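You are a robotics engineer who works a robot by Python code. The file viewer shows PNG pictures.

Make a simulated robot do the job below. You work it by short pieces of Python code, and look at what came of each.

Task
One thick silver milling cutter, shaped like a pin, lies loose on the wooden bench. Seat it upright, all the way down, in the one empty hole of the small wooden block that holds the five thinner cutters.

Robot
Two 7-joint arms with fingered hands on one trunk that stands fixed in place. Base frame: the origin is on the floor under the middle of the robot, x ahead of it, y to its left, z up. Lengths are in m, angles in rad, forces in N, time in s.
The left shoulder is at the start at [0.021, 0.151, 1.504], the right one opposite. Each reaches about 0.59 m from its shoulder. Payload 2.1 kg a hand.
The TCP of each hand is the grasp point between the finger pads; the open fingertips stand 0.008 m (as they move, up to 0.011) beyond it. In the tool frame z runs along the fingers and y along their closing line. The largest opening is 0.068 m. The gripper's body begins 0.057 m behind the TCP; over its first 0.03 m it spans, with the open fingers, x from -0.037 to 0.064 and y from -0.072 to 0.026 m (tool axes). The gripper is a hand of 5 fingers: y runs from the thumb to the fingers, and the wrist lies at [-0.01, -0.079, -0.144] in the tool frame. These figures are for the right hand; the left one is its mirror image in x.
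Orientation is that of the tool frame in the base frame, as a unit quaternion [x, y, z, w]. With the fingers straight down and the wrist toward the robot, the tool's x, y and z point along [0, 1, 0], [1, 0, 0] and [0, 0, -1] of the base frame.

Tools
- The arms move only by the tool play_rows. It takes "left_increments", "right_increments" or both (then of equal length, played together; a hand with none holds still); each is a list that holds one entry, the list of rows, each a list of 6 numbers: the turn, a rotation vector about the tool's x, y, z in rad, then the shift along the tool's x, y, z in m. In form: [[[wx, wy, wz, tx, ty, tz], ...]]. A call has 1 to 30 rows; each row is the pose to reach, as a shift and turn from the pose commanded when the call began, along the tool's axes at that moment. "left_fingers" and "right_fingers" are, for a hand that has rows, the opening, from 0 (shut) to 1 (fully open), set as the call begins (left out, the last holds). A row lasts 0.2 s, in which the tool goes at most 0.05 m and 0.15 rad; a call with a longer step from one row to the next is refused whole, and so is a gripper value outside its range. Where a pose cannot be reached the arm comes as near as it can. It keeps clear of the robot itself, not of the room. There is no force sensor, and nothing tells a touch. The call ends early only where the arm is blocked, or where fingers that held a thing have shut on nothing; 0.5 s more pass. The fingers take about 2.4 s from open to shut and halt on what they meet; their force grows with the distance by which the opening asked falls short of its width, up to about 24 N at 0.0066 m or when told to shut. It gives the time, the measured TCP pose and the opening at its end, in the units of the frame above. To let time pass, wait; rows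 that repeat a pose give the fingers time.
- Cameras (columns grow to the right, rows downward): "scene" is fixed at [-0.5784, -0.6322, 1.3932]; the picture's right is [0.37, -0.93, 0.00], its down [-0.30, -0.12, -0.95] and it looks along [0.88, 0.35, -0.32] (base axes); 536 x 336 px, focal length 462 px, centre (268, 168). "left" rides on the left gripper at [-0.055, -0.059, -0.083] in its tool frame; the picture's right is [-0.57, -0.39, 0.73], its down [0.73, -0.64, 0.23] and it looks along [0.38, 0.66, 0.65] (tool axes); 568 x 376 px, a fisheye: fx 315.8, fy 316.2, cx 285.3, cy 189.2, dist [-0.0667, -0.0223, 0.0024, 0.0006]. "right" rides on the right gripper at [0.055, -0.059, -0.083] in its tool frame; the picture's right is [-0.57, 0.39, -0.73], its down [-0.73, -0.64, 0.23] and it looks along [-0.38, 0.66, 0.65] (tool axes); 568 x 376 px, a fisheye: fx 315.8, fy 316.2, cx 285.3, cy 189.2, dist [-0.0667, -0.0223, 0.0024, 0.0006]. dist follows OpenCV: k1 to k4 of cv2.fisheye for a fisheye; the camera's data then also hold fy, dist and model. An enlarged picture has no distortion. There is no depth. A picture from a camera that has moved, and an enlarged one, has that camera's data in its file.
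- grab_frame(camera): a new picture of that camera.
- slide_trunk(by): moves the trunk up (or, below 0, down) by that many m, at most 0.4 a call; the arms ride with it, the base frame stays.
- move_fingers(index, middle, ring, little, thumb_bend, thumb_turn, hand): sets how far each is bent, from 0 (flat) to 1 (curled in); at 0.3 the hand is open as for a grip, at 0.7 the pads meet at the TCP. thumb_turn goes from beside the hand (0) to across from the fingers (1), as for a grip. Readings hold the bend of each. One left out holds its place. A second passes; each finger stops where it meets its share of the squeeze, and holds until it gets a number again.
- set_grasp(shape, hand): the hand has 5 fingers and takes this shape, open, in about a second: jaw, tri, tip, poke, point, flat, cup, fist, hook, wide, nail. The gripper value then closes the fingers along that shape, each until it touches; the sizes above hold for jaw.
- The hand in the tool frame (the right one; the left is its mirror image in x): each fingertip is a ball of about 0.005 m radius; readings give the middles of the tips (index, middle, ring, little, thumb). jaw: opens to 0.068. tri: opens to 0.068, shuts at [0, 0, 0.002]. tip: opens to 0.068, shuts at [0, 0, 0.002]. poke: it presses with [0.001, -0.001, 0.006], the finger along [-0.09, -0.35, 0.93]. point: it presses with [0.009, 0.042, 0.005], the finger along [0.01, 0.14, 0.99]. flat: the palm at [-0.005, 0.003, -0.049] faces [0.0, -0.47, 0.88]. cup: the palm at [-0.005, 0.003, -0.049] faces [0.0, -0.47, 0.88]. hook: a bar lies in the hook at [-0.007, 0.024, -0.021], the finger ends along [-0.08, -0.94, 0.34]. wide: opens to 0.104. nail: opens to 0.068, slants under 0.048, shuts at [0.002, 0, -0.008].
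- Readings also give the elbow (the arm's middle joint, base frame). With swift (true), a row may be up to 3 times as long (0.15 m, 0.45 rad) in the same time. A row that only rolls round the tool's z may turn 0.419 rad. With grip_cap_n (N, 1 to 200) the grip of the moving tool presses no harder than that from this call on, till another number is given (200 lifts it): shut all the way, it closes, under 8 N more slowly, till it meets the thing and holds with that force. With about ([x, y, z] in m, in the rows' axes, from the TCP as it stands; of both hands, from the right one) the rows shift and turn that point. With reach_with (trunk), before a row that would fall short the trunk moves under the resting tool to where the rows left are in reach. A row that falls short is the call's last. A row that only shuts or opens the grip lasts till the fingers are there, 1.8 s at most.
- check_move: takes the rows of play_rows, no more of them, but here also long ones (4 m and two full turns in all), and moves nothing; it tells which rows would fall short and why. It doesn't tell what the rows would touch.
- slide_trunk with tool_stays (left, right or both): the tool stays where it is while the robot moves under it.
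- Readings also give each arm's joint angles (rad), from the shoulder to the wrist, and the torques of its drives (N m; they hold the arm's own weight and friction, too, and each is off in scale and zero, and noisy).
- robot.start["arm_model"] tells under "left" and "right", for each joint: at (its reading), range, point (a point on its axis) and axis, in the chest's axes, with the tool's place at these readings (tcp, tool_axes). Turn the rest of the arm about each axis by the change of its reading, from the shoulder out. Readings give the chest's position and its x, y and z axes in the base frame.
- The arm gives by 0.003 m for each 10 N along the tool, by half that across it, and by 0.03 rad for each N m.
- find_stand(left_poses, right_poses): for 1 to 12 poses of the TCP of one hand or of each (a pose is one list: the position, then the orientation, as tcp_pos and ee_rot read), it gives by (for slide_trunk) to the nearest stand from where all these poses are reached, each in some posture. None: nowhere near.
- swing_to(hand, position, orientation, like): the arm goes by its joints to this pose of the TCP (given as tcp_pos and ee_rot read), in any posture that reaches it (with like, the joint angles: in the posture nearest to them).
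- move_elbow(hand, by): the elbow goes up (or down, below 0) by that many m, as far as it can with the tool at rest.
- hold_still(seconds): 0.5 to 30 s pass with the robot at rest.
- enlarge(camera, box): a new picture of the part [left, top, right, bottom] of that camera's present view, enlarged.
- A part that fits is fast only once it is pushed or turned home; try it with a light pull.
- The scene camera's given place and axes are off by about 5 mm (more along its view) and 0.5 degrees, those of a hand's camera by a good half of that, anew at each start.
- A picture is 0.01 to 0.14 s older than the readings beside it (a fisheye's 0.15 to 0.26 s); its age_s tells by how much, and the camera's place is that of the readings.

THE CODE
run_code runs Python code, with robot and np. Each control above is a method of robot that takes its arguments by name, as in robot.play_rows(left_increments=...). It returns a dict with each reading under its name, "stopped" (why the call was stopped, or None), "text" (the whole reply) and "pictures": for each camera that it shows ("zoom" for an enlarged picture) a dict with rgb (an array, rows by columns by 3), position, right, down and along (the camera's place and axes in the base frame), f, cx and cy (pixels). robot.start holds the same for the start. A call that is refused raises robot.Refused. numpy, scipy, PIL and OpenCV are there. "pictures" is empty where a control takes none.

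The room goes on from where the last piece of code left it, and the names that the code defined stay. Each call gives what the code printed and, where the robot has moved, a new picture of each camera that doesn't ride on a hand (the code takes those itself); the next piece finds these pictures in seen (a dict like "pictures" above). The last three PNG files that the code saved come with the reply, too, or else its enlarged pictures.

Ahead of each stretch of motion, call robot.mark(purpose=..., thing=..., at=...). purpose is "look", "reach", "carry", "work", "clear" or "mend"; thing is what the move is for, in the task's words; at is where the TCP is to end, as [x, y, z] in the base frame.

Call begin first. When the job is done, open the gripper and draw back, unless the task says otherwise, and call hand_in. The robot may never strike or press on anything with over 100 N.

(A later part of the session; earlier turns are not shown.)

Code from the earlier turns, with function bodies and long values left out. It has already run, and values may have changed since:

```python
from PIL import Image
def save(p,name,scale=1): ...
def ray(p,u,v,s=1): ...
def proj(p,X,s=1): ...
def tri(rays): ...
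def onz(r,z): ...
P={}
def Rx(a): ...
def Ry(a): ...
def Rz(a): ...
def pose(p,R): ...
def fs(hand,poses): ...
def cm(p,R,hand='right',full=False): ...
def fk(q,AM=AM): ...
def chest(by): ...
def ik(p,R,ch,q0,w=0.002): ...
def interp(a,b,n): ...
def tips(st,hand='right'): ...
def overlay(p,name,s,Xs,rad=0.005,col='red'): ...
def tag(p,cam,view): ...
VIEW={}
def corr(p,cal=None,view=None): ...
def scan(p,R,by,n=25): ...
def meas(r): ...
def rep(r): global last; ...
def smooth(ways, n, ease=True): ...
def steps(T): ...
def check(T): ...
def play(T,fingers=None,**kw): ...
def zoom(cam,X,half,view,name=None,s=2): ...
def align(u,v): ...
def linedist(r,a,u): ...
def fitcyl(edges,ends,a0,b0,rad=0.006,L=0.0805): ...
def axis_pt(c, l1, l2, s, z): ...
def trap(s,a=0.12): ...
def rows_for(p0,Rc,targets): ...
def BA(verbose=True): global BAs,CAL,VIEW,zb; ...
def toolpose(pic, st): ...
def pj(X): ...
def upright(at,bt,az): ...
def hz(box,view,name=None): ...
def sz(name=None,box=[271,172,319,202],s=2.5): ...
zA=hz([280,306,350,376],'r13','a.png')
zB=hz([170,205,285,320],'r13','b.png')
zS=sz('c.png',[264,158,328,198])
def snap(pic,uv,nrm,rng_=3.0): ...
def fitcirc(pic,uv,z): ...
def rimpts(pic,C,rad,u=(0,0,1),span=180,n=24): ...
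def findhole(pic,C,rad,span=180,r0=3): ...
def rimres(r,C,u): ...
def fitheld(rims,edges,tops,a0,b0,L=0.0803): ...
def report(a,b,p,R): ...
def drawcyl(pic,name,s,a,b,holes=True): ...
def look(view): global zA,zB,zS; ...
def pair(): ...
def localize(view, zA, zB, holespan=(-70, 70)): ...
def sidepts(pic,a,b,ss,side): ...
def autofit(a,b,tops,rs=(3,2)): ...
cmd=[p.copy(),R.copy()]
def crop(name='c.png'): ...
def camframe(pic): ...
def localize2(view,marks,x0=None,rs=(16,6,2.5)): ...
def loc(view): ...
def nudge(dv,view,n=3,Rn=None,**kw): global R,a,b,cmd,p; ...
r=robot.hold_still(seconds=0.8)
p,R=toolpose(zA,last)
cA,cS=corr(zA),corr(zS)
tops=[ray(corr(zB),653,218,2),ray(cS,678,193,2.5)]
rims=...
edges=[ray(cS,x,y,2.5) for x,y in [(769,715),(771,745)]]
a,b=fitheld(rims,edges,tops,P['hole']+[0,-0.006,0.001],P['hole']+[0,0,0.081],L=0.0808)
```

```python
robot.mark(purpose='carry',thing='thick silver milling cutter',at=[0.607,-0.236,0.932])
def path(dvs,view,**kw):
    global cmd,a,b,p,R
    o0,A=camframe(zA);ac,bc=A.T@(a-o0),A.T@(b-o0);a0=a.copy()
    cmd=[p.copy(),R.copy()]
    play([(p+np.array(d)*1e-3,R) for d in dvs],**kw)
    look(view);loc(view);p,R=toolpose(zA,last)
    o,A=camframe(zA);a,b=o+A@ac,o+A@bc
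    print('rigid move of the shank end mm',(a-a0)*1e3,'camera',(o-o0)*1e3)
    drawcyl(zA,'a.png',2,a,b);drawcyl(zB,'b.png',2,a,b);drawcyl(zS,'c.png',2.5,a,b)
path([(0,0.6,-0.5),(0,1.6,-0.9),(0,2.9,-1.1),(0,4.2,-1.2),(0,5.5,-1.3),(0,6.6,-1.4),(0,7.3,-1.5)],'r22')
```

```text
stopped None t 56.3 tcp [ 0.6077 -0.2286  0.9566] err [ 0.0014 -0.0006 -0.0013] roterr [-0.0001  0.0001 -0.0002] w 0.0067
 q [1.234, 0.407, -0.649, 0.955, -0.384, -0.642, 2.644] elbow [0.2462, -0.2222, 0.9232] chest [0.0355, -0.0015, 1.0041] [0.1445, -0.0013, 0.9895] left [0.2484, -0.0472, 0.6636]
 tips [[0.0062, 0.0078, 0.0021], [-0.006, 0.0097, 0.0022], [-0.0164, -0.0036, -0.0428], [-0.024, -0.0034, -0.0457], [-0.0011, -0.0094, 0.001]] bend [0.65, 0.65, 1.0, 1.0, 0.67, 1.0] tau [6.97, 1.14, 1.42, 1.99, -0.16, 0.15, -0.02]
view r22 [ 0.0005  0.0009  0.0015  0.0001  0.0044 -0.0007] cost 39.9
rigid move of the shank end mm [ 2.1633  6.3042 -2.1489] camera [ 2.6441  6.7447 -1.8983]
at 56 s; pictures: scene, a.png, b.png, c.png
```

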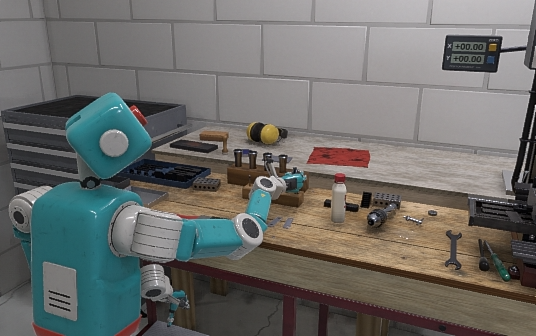

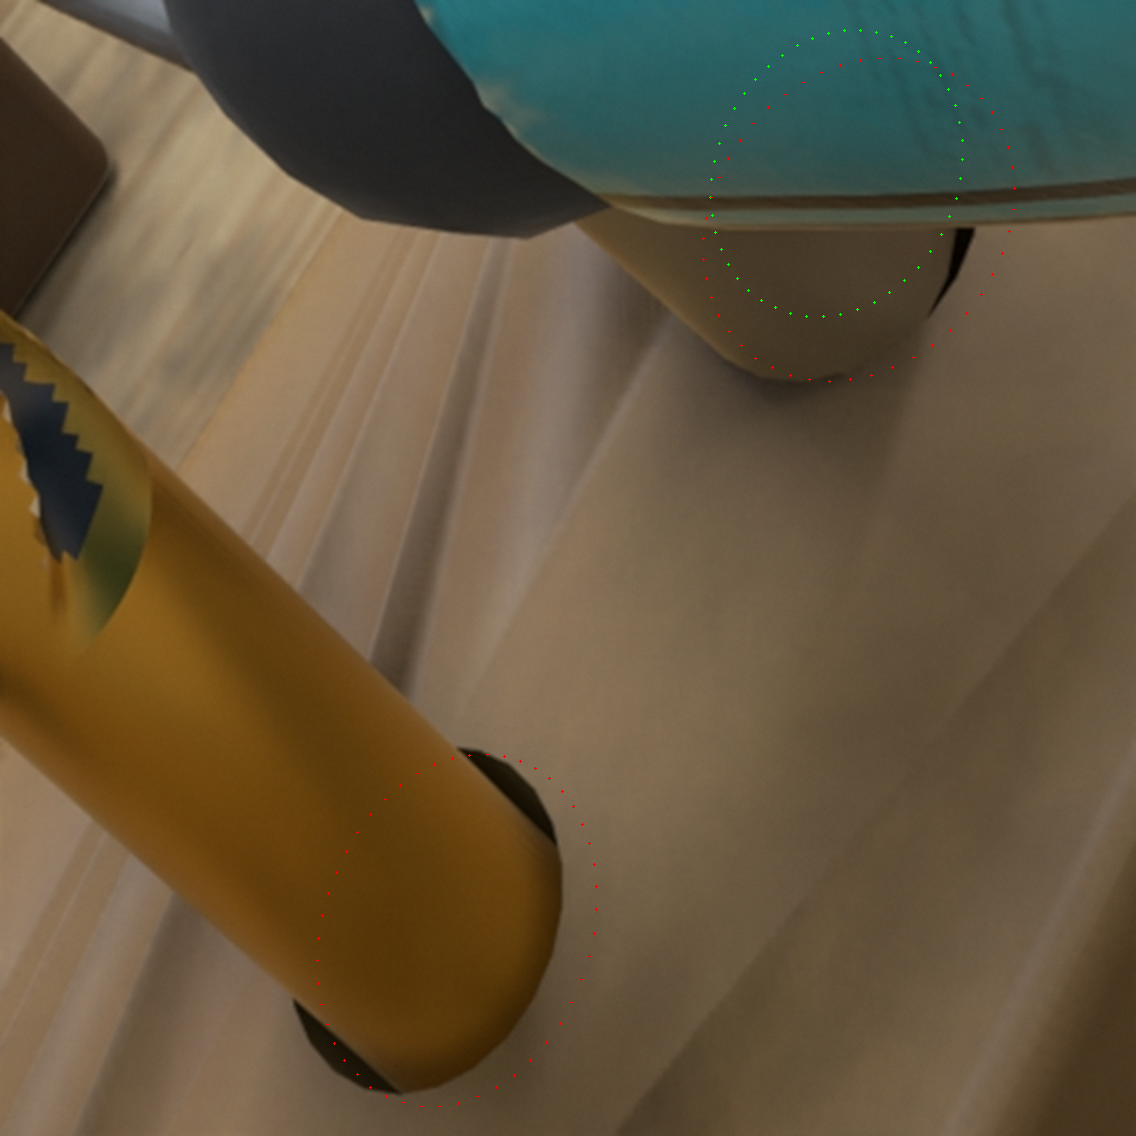

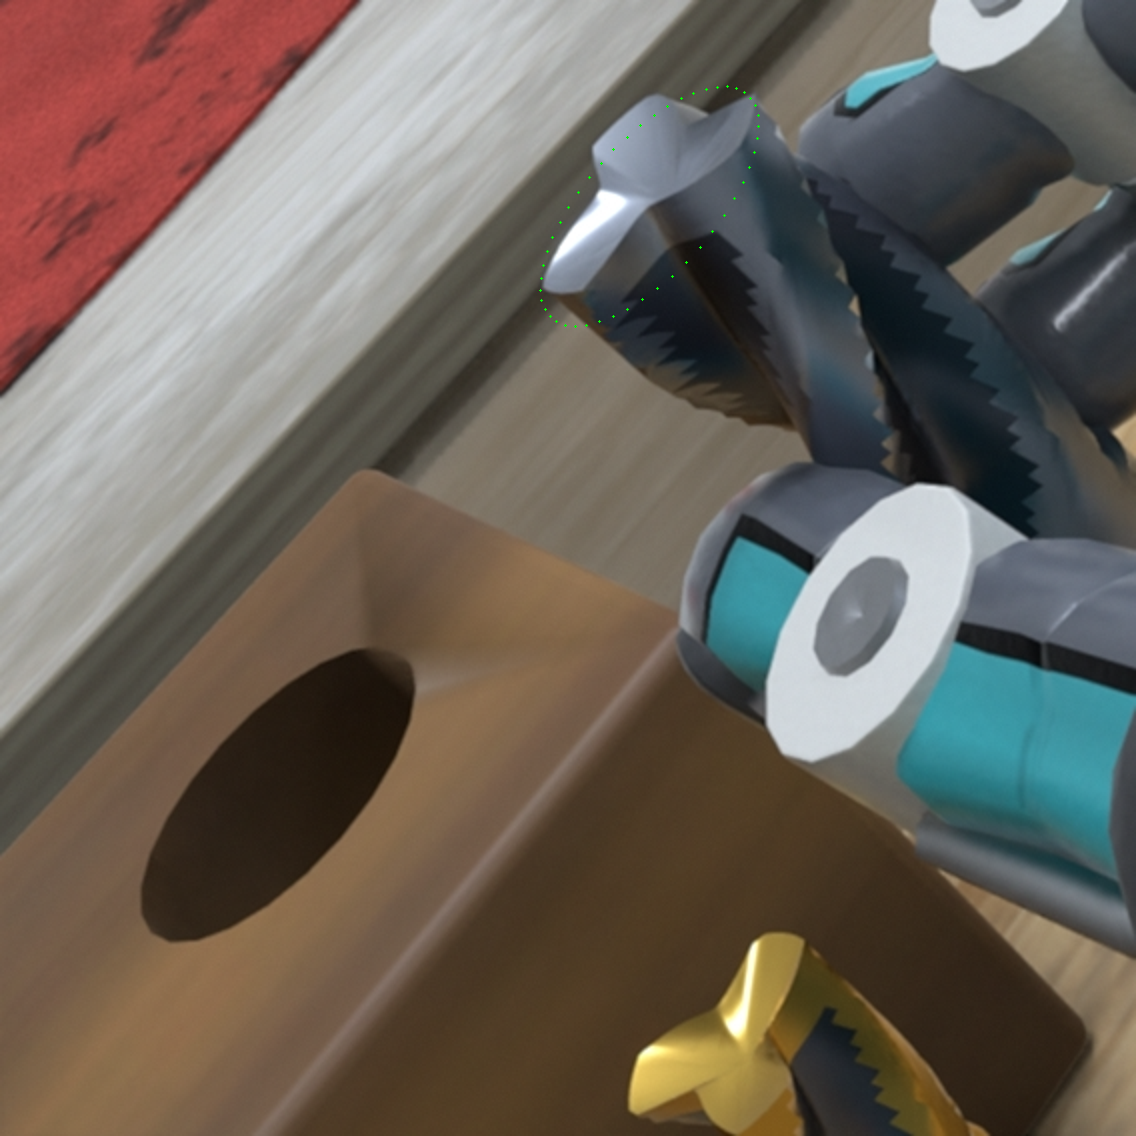

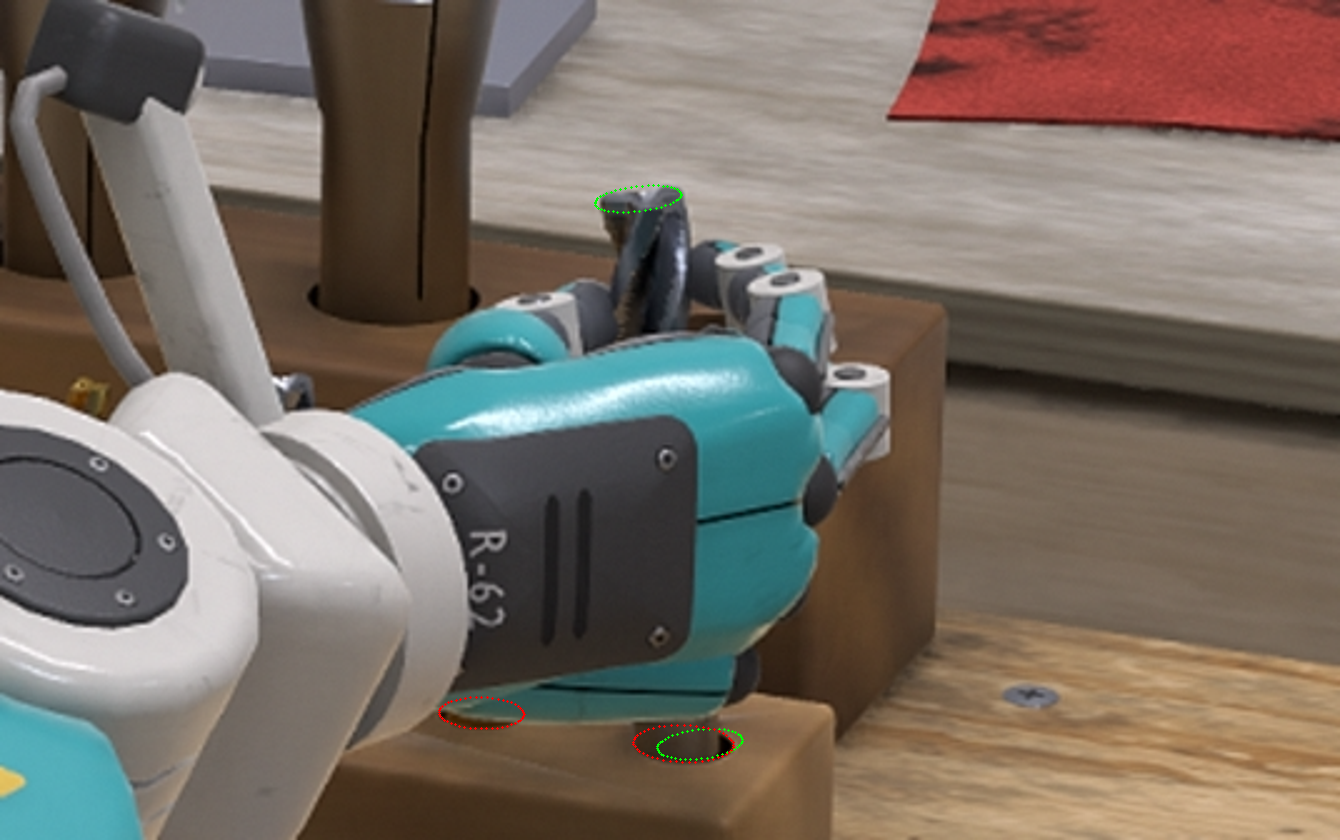

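```python
def loc(view,prev=None):
    best=None
    import io,contextlib
    for dx in (0,-0.0012,0.0012):
        for dy in (0,-0.0012,0.0012):
            buf=io.StringIO()
            with contextlib.redirect_stdout(buf):
                localize2(view,[(zA,'h5',0.00597,(-115,115),0.0001,1),(zB,'bighole',0.01313,(-180,180),0.0007,0.6)],x0=np.array([dx,dy,0,0,0,0.]))
            c=float(buf.getvalue().split()[-1])
            if best is None or c<best[0]: best=(c,VIEW[view].copy())
            if c<4: break
        if best[0]<4: break
    VIEW[view]=best[1];print('view',view,best)
loc('r22');p,R=toolpose(zA,last);print(corr(zA)['position'])
cA,cS=corr(zA),corr(zS)
tops=[ray(corr(zB),652,186,2),ray(cS,642,198,2.5)]
rims=[ray(cA,x,y,2) for x,y in [(735,365),(765,378),(805,381),(842,374),(932,313),(948,275),(956,235)]]
edges=[ray(cA,x,y,2) for x,y in [(577,223),(715,350)]]+[ray(cS,x,y,2.5) for x,y in [(718,740),(719,750)]]
a,b=fitheld(rims,edges,tops,P['hole']+[0,0.001,0.001],P['hole']+[0,0.006,0.081],L=0.0808);report(a,b,p,R)
drawcyl(zA,'a.png',2,a,b);crop()
from PIL import ImageEnhance
ImageEnhance.Brightness(Image.fromarray(zA['rgb']).crop((270,90,520,240)).resize((1250,750),Image.BICUBIC)).enhance(2).save('b.png')
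```

```text
view r22 (3.4, array([ 0.002 , -0.    , -0.0004, -0.0005,  0.0008, -0.001 ]))
[ 0.5119 -0.1976  1.0181]
res [ 0.13 -0.07 -0.25 -0.27  0.16  0.11  0.09  0.06  0.21 -0.08 -0.02  0.02 -0.    0.05 -0.04  0.07 -0.04 -0.18]
bottom-hole mm [-0.4999  0.8506 -0.1846] tilt deg [0.11   5.2017] L 0.08019729941362226 axis at block top mm [-0.4995  0.8674  0.    ]
in hand [-0.0619  0.0059  0.0066] [ 0.018 -0.001  0.005] tcp [ 0.6061 -0.2297  0.9556]
at 56 s; pictures: a.png, c.png, b.png
```

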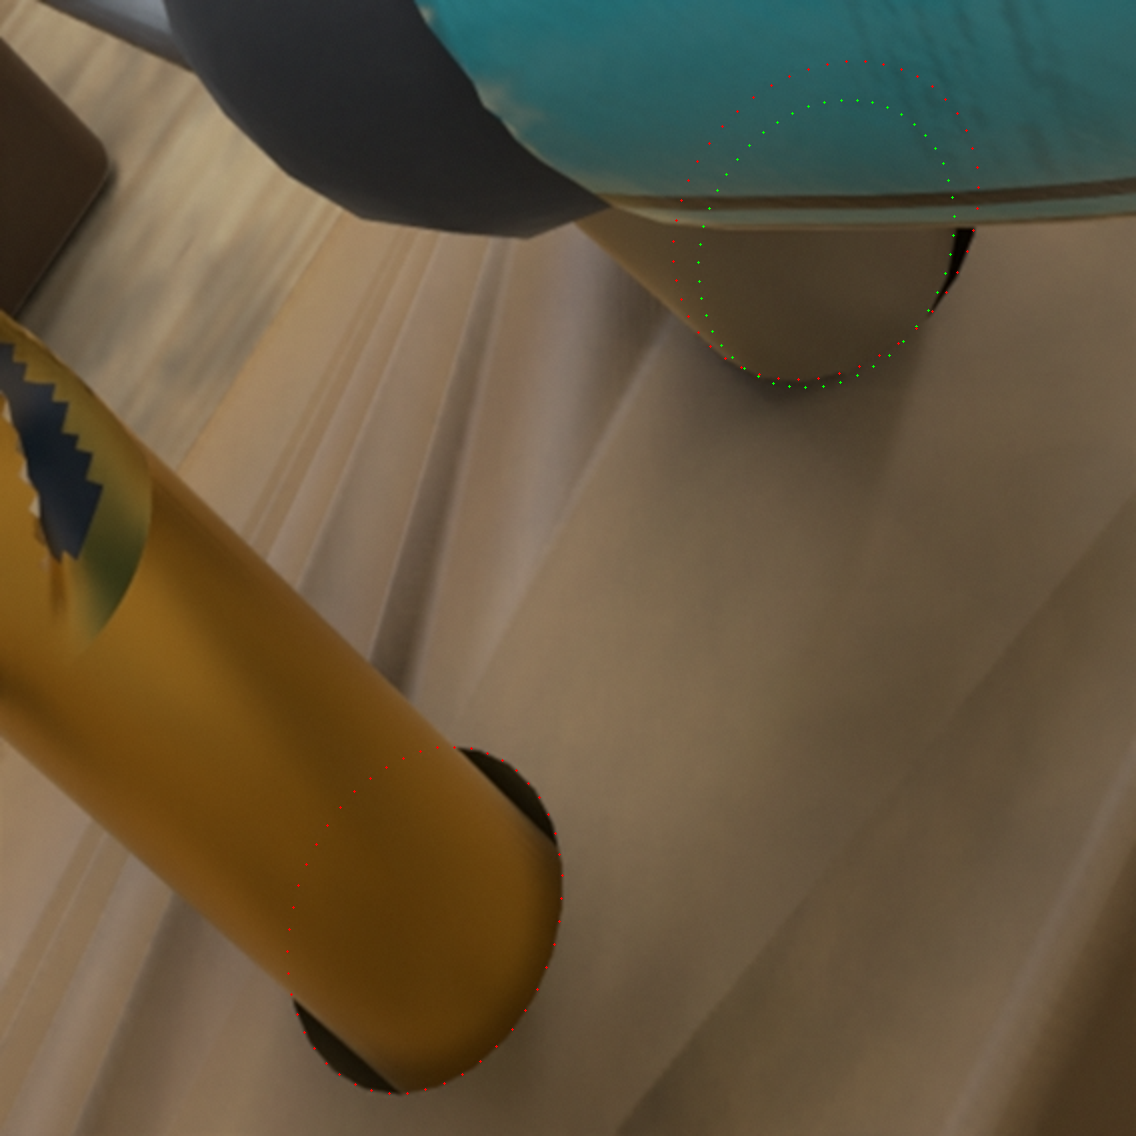

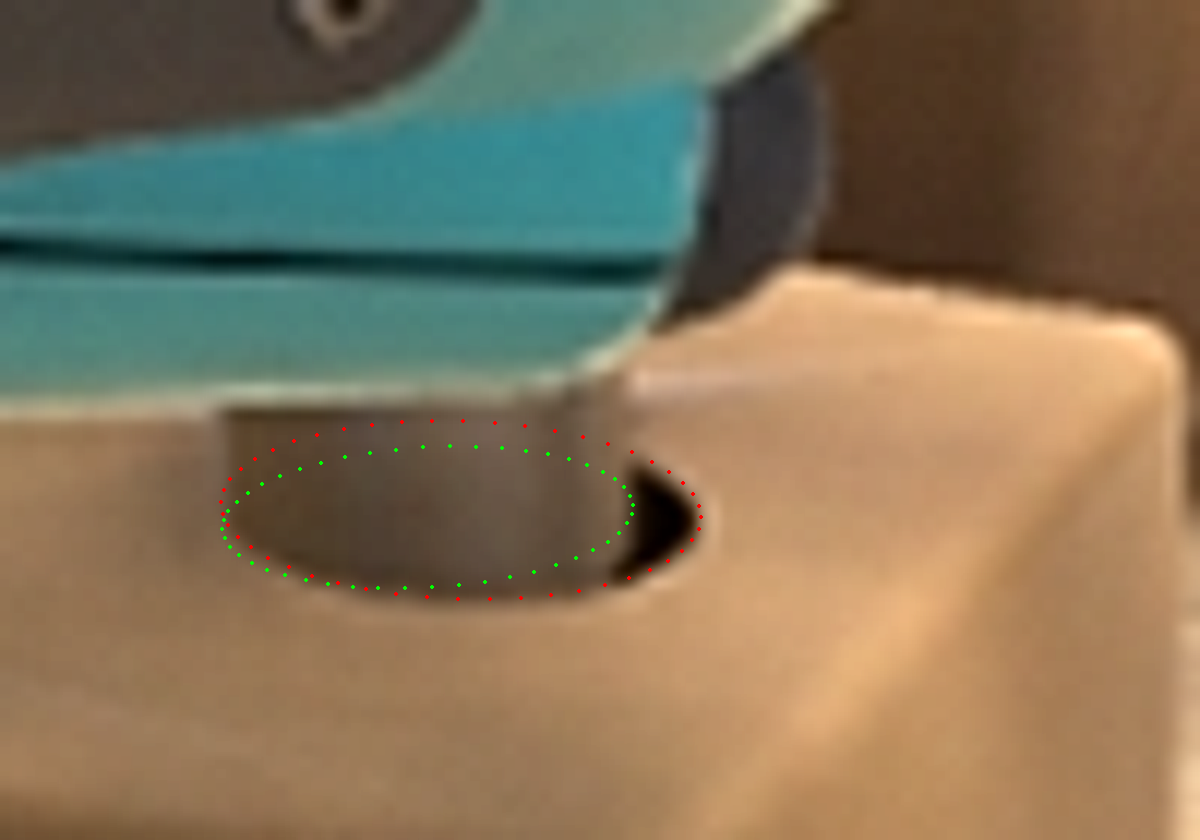

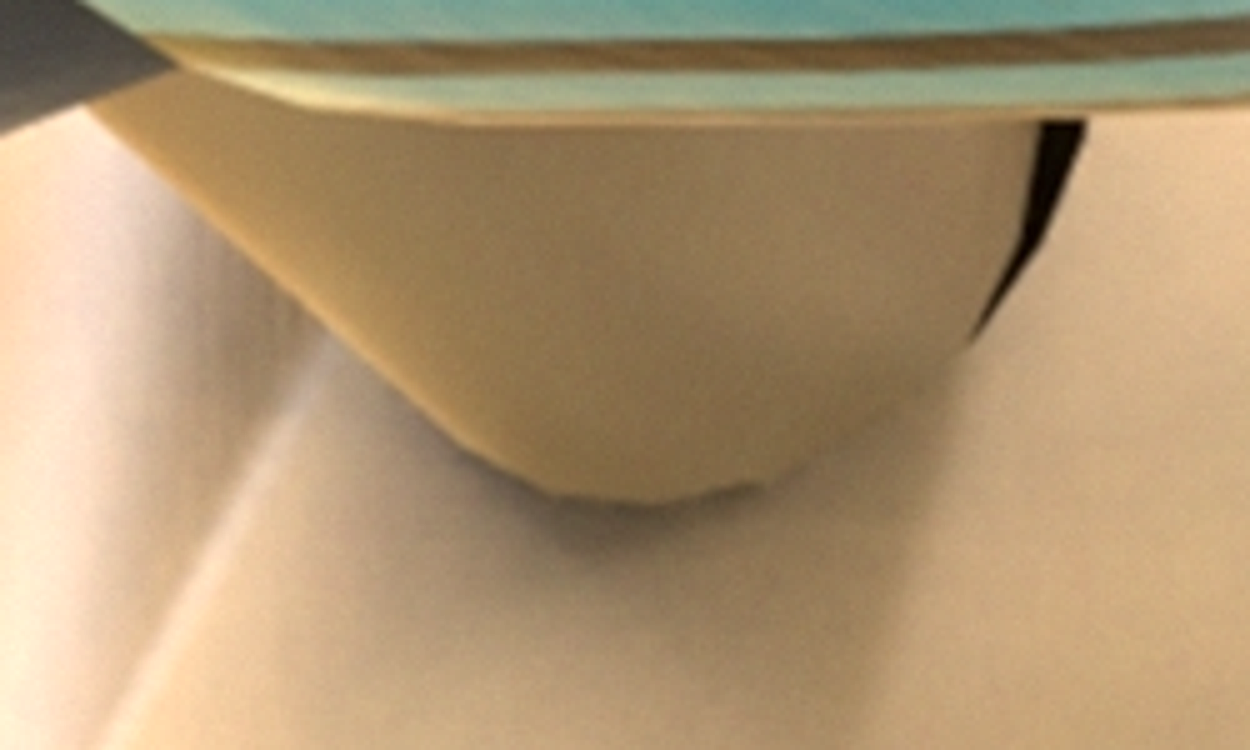

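```python
path([(0.1,-0.1,-0.8),(0.2,-0.2,-2),(0.3,-0.5,-3.5),(0.3,-1.1,-5.2),(0.3,-1.9,-7),(0.3,-2.6,-8.6),(0.3,-3,-9.6)],'r23')
```

```text
stopped None t 58.0 tcp [ 0.6096 -0.231   0.947 ] err [0.0032 0.0017 0.001 ] roterr [0.0017 0.0003 0.0015] w 0.0075
 q [1.218, 0.4, -0.641, 0.927, -0.424, -0.611, 2.677] elbow [0.2433, -0.2225, 0.9208] chest [0.0354, -0.0015, 1.0041] [0.1445, -0.0013, 0.9895] left [0.2484, -0.0472, 0.6636]
 tips [[0.0068, 0.0084, 0.0022], [-0.006, 0.0097, 0.0022], [-0.0164, -0.0036, -0.0428], [-0.024, -0.0034, -0.0457], [-0.0011, -0.0094, 0.001]] bend [0.66, 0.65, 1.0, 1.0, 0.67, 1.0] tau [7.05, 1.16, 1.41, 2.11, -0.26, 0.16, 0.01]
view r23 (1.6, array([ 0.0003, -0.0005,  0.0001, -0.0002,  0.0005, -0.0008]))
rigid move of the shank end mm [ 1.0534 -2.3593 -8.6764] camera [ 1.0238 -2.4537 -8.6874]
at 58 s; pictures: scene, a.png, b.png, c.png
```

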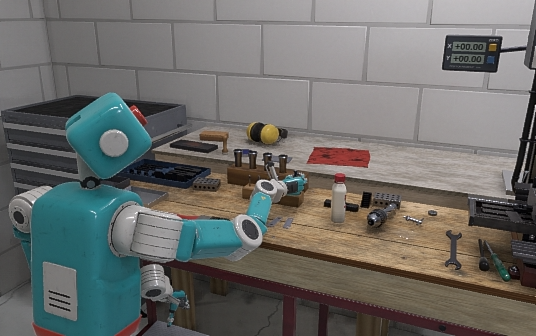

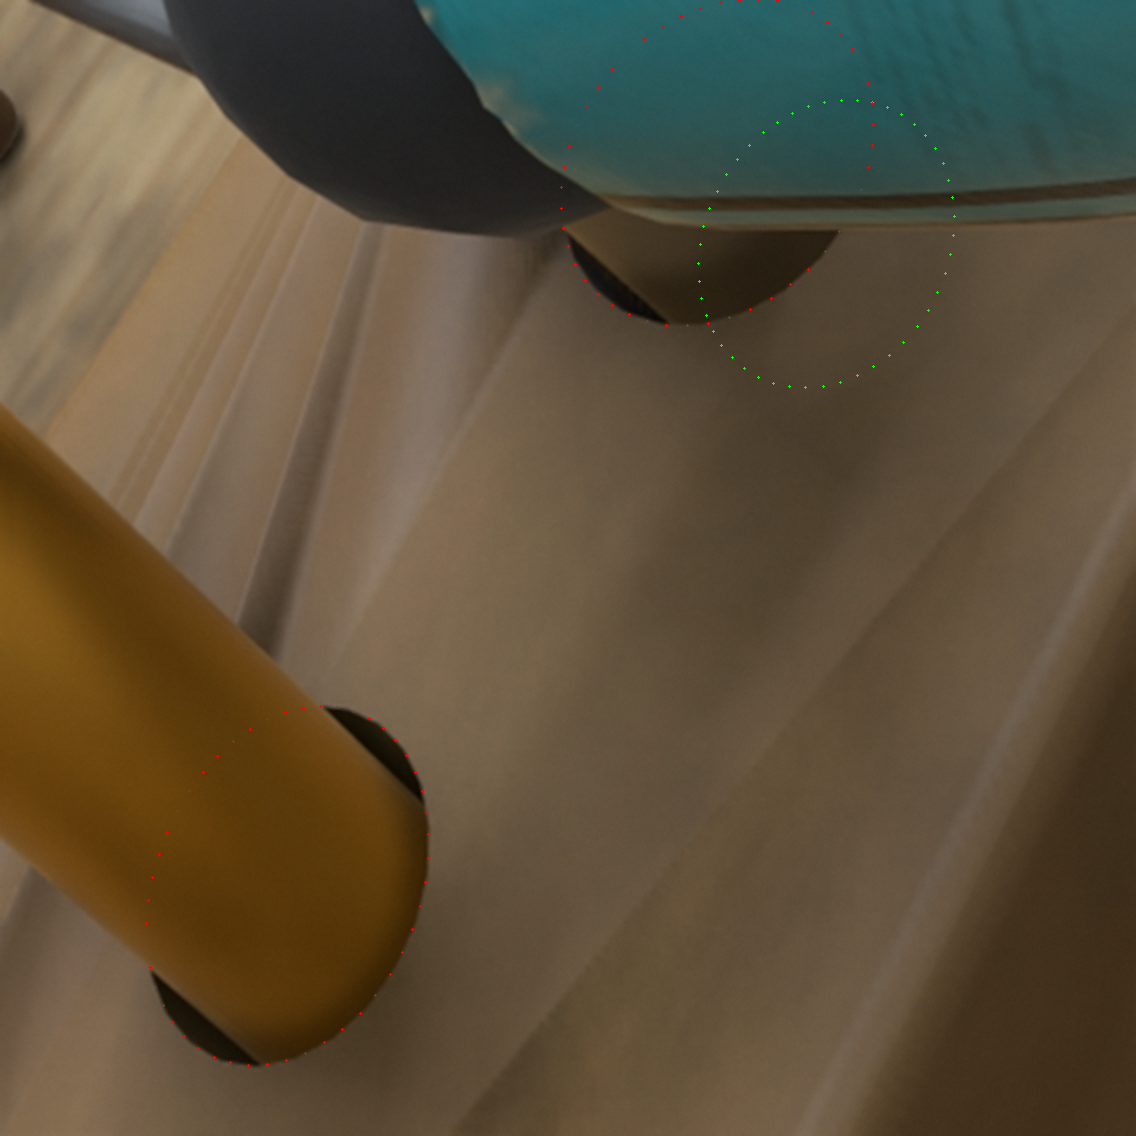

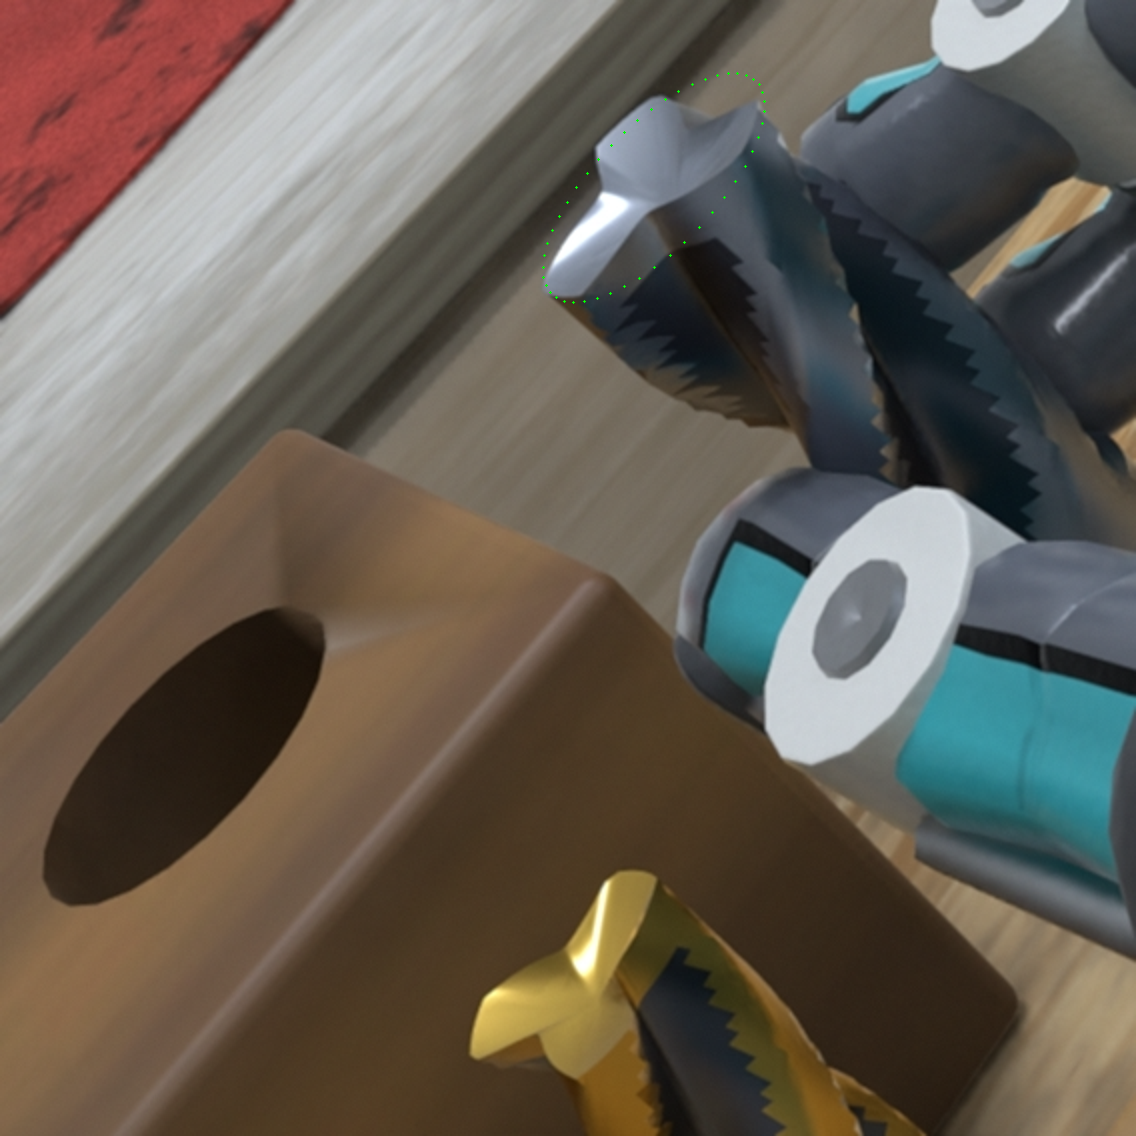

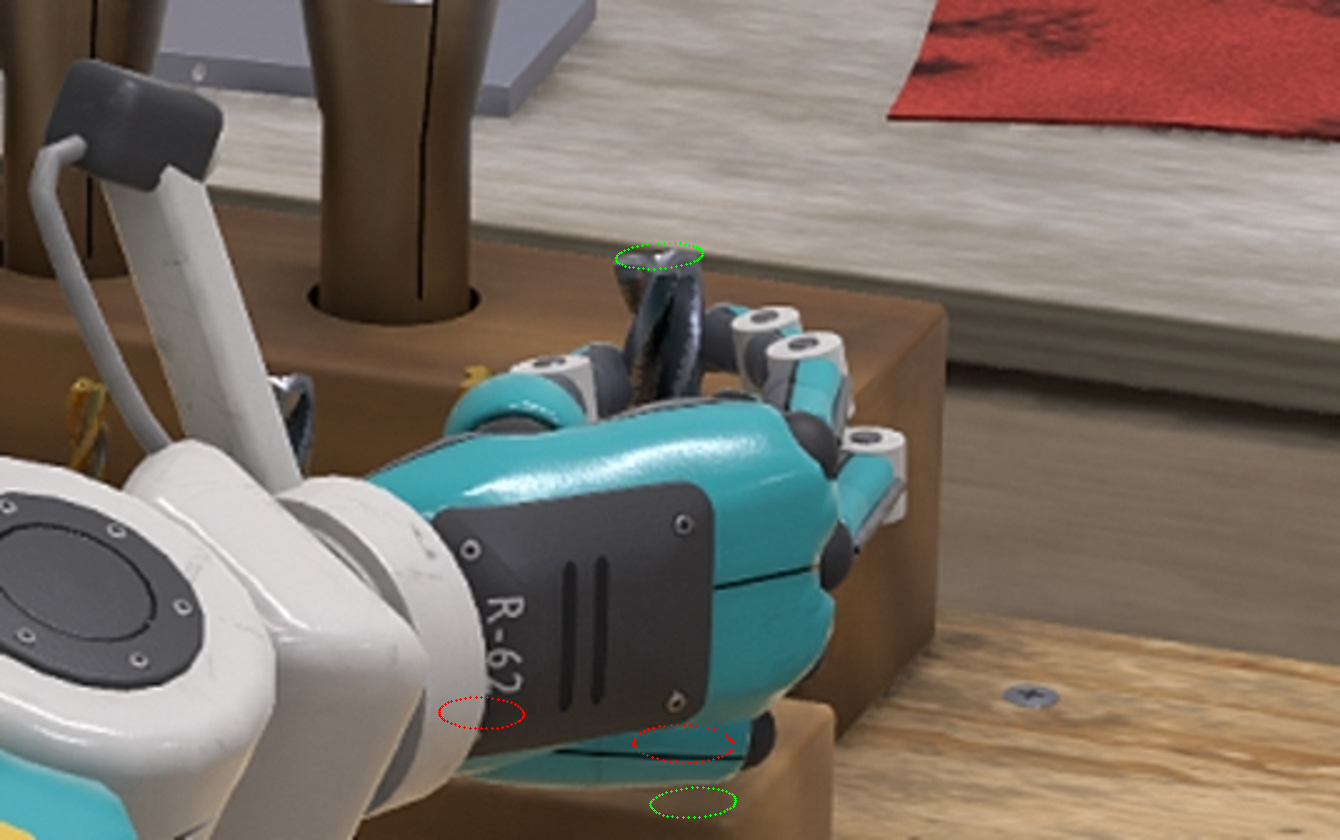

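```python
b=tri([ray(corr(zB),655,193,2),ray(corr(zS),659,257,2.5)]);print(b);b=b[0];print((b-P['hole'])*1e3)
Rn=R@Ry(-2);print(R[:,2],Rn[:,2])
nudge([-0.8,-4.3,-16],'r24',n=8,Rn=Rn)
```

```text
(array([ 0.6127, -0.2293,  0.9644]), array([0.0002, 0.0002]))
[ 0.9146  5.8364 70.7532]
[ 0.9546  0.2935 -0.0493] [ 0.9524  0.2928 -0.0841]
stopped None t 59.9 tcp [ 0.61   -0.2363  0.9314] err [ 0.0013 -0.0004  0.0003] roterr [ 0.0025  0.0017 -0.0002] w 0.0072
 q [1.203, 0.403, -0.641, 0.897, -0.412, -0.59, 2.662] elbow [0.2418, -0.2205, 0.9184] chest [0.0353, -0.0014, 1.0041] [0.1444, -0.0012, 0.9895] left [0.2483, -0.0472, 0.6636]
 tips [[0.0064, 0.0089, 0.002], [-0.006, 0.0097, 0.0022], [-0.0164, -0.0036, -0.0428], [-0.024, -0.0034, -0.0457], [0.0001, -0.0085, 0.0012]] bend [0.65, 0.66, 1.0, 1.0, 0.67, 1.0] tau [6.68, 0.49, 1.33, 1.41, -0.17, 0.14, 0.0]
view r24 (1.5, array([-0.0006, -0.0005, -0.0007,  0.0008, -0.001 ,  0.0007]))
rigid move of the shank end mm [ -2.9303  -4.7041 -15.7288] camera [  1.2835  -3.5586 -12.8143]
at 60 s; pictures: scene, a.png, b.png, c.png
```

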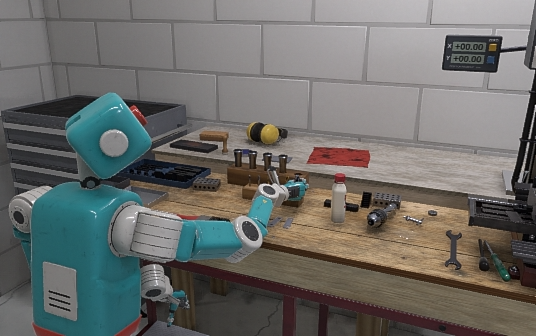

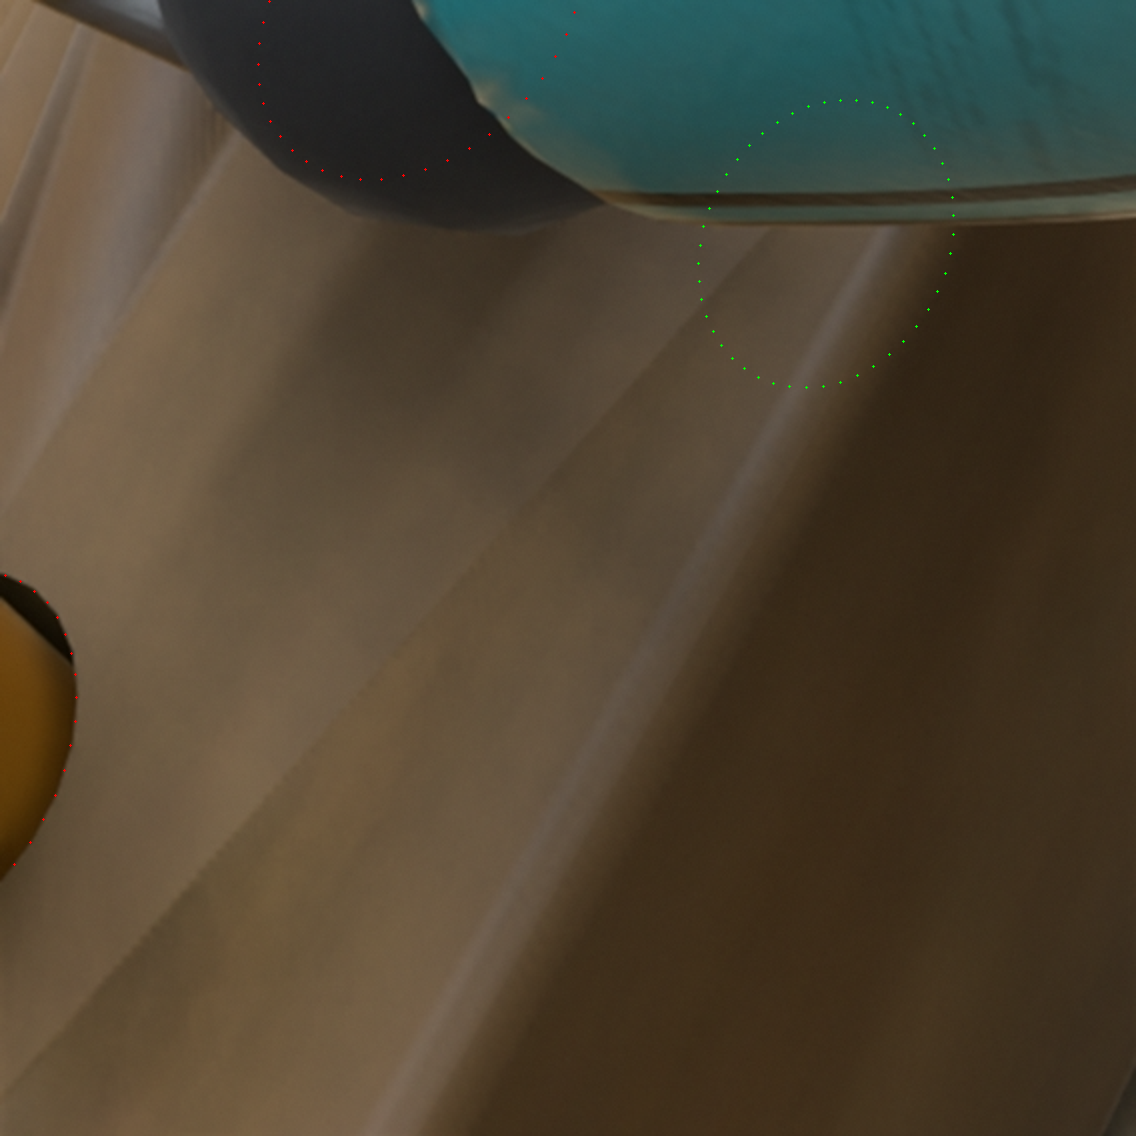

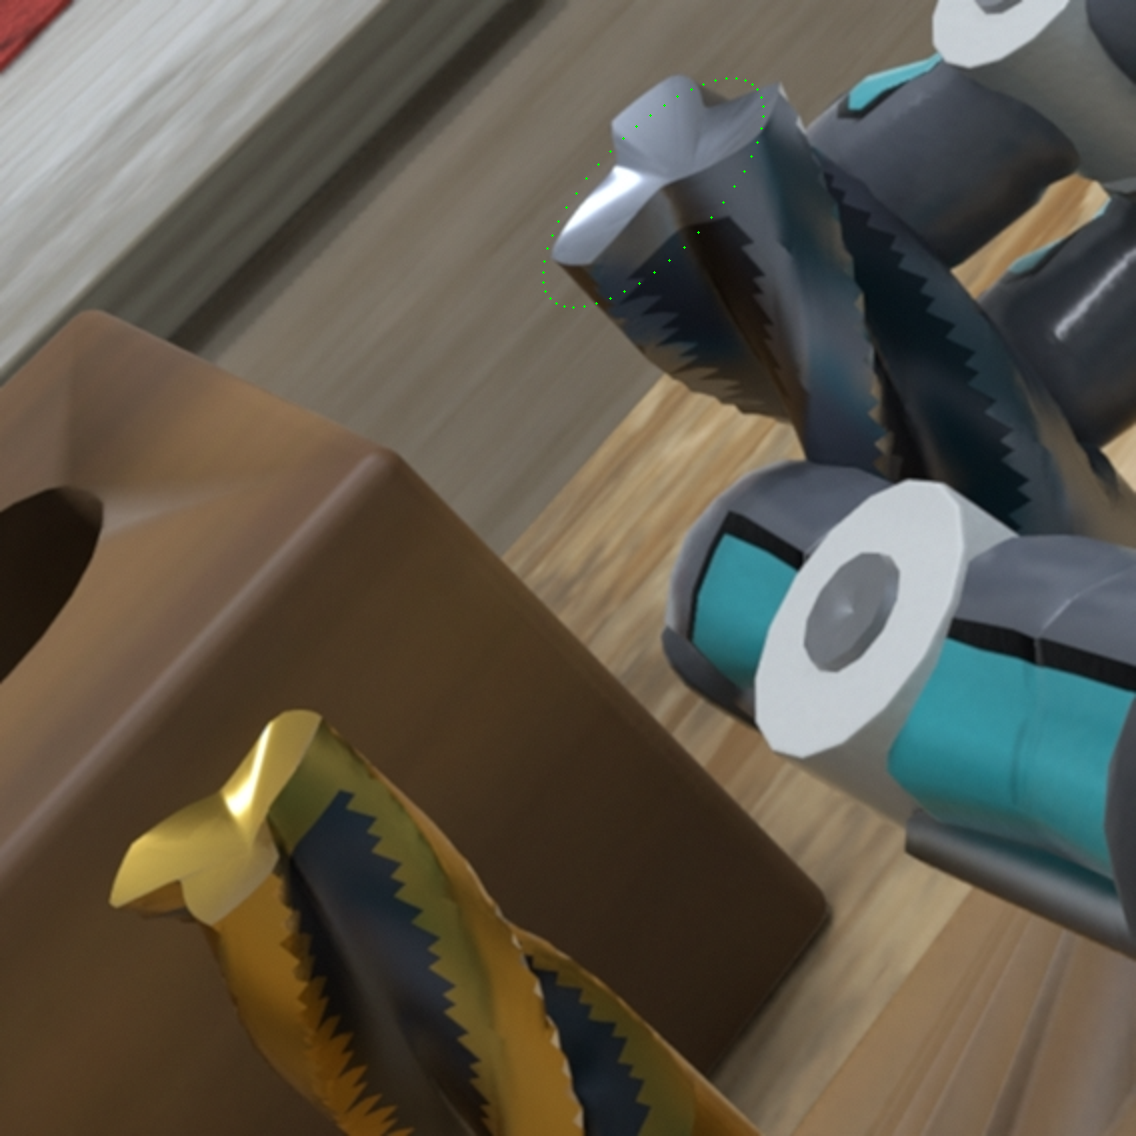

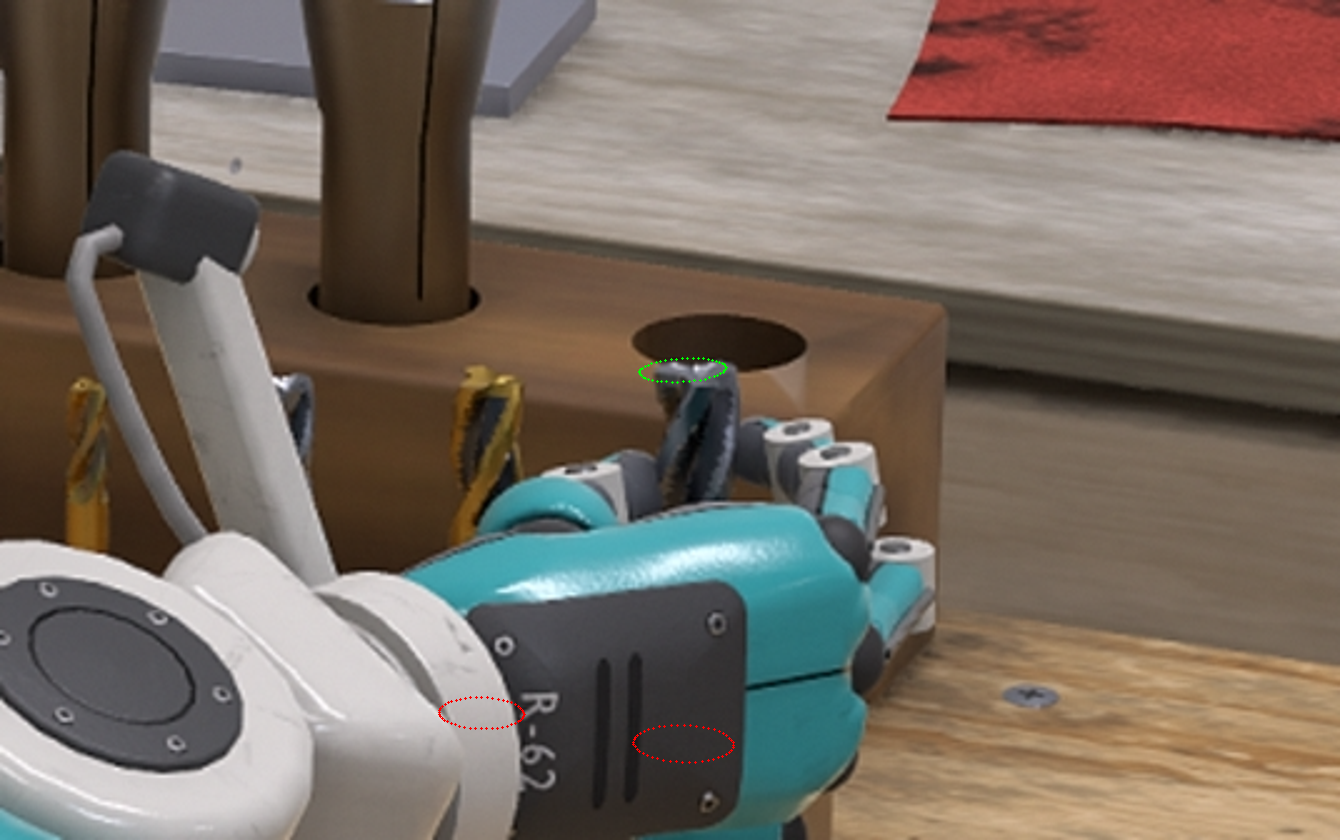

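```python
b=tri([ray(corr(zB),670,160,2),ray(corr(zS),698,371,2.5)]);print(b);b=b[0];print((b-P['hole'])*1e3)
def look(view):
    global zA,zB,zS
    zA=hz([245,306,315,376],view);zB=hz([140,200,280,340],view);zS=sz(None,[264,158,328,198])
robot.mark(purpose='work',thing='thick silver milling cutter (press it home)',at=[float(x) for x in p-[0,0,0.004]])
nudge([-0.5,0,-4.2],'r25',n=4)
```

```text
(array([ 0.6138, -0.2351,  0.9483]), array([0., 0.]))
[ 1.9669  0.0445 54.6771]
stopped None t 61.2 tcp [ 0.6065 -0.2367  0.9296] err [-0.0029 -0.0007  0.0013] roterr [ 0.0033 -0.0023  0.0001] w 0.0063
 q [1.192, 0.405, -0.635, 0.897, -0.426, -0.581, 2.674] elbow [0.2409, -0.2215, 0.9189] chest [0.0347, 0.0003, 1.0034] [0.1433, -0.0007, 0.9897] left [0.2483, -0.047, 0.6636]
 tips [[0.0066, 0.0098, 0.0029], [-0.0045, 0.0091, 0.0031], [-0.0164, -0.0036, -0.0428], [-0.024, -0.0034, -0.0457], [0.0017, -0.0076, 0.0024]] bend [0.65, 0.64, 1.0, 1.0, 0.67, 1.0] tau [3.8, 1.23, 0.74, 0.35, 0.16, -0.37, -0.16]
view r25 (2.4, array([-0.0005,  0.0001,  0.0002, -0.0007,  0.0004, -0.0007]))
rigid move of the shank end mm [-1.1619 -0.8615 -3.1461] camera [-1.1812 -1.2203 -3.0492]
at 61 s; pictures: scene, a.png, b.png, c.png
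```

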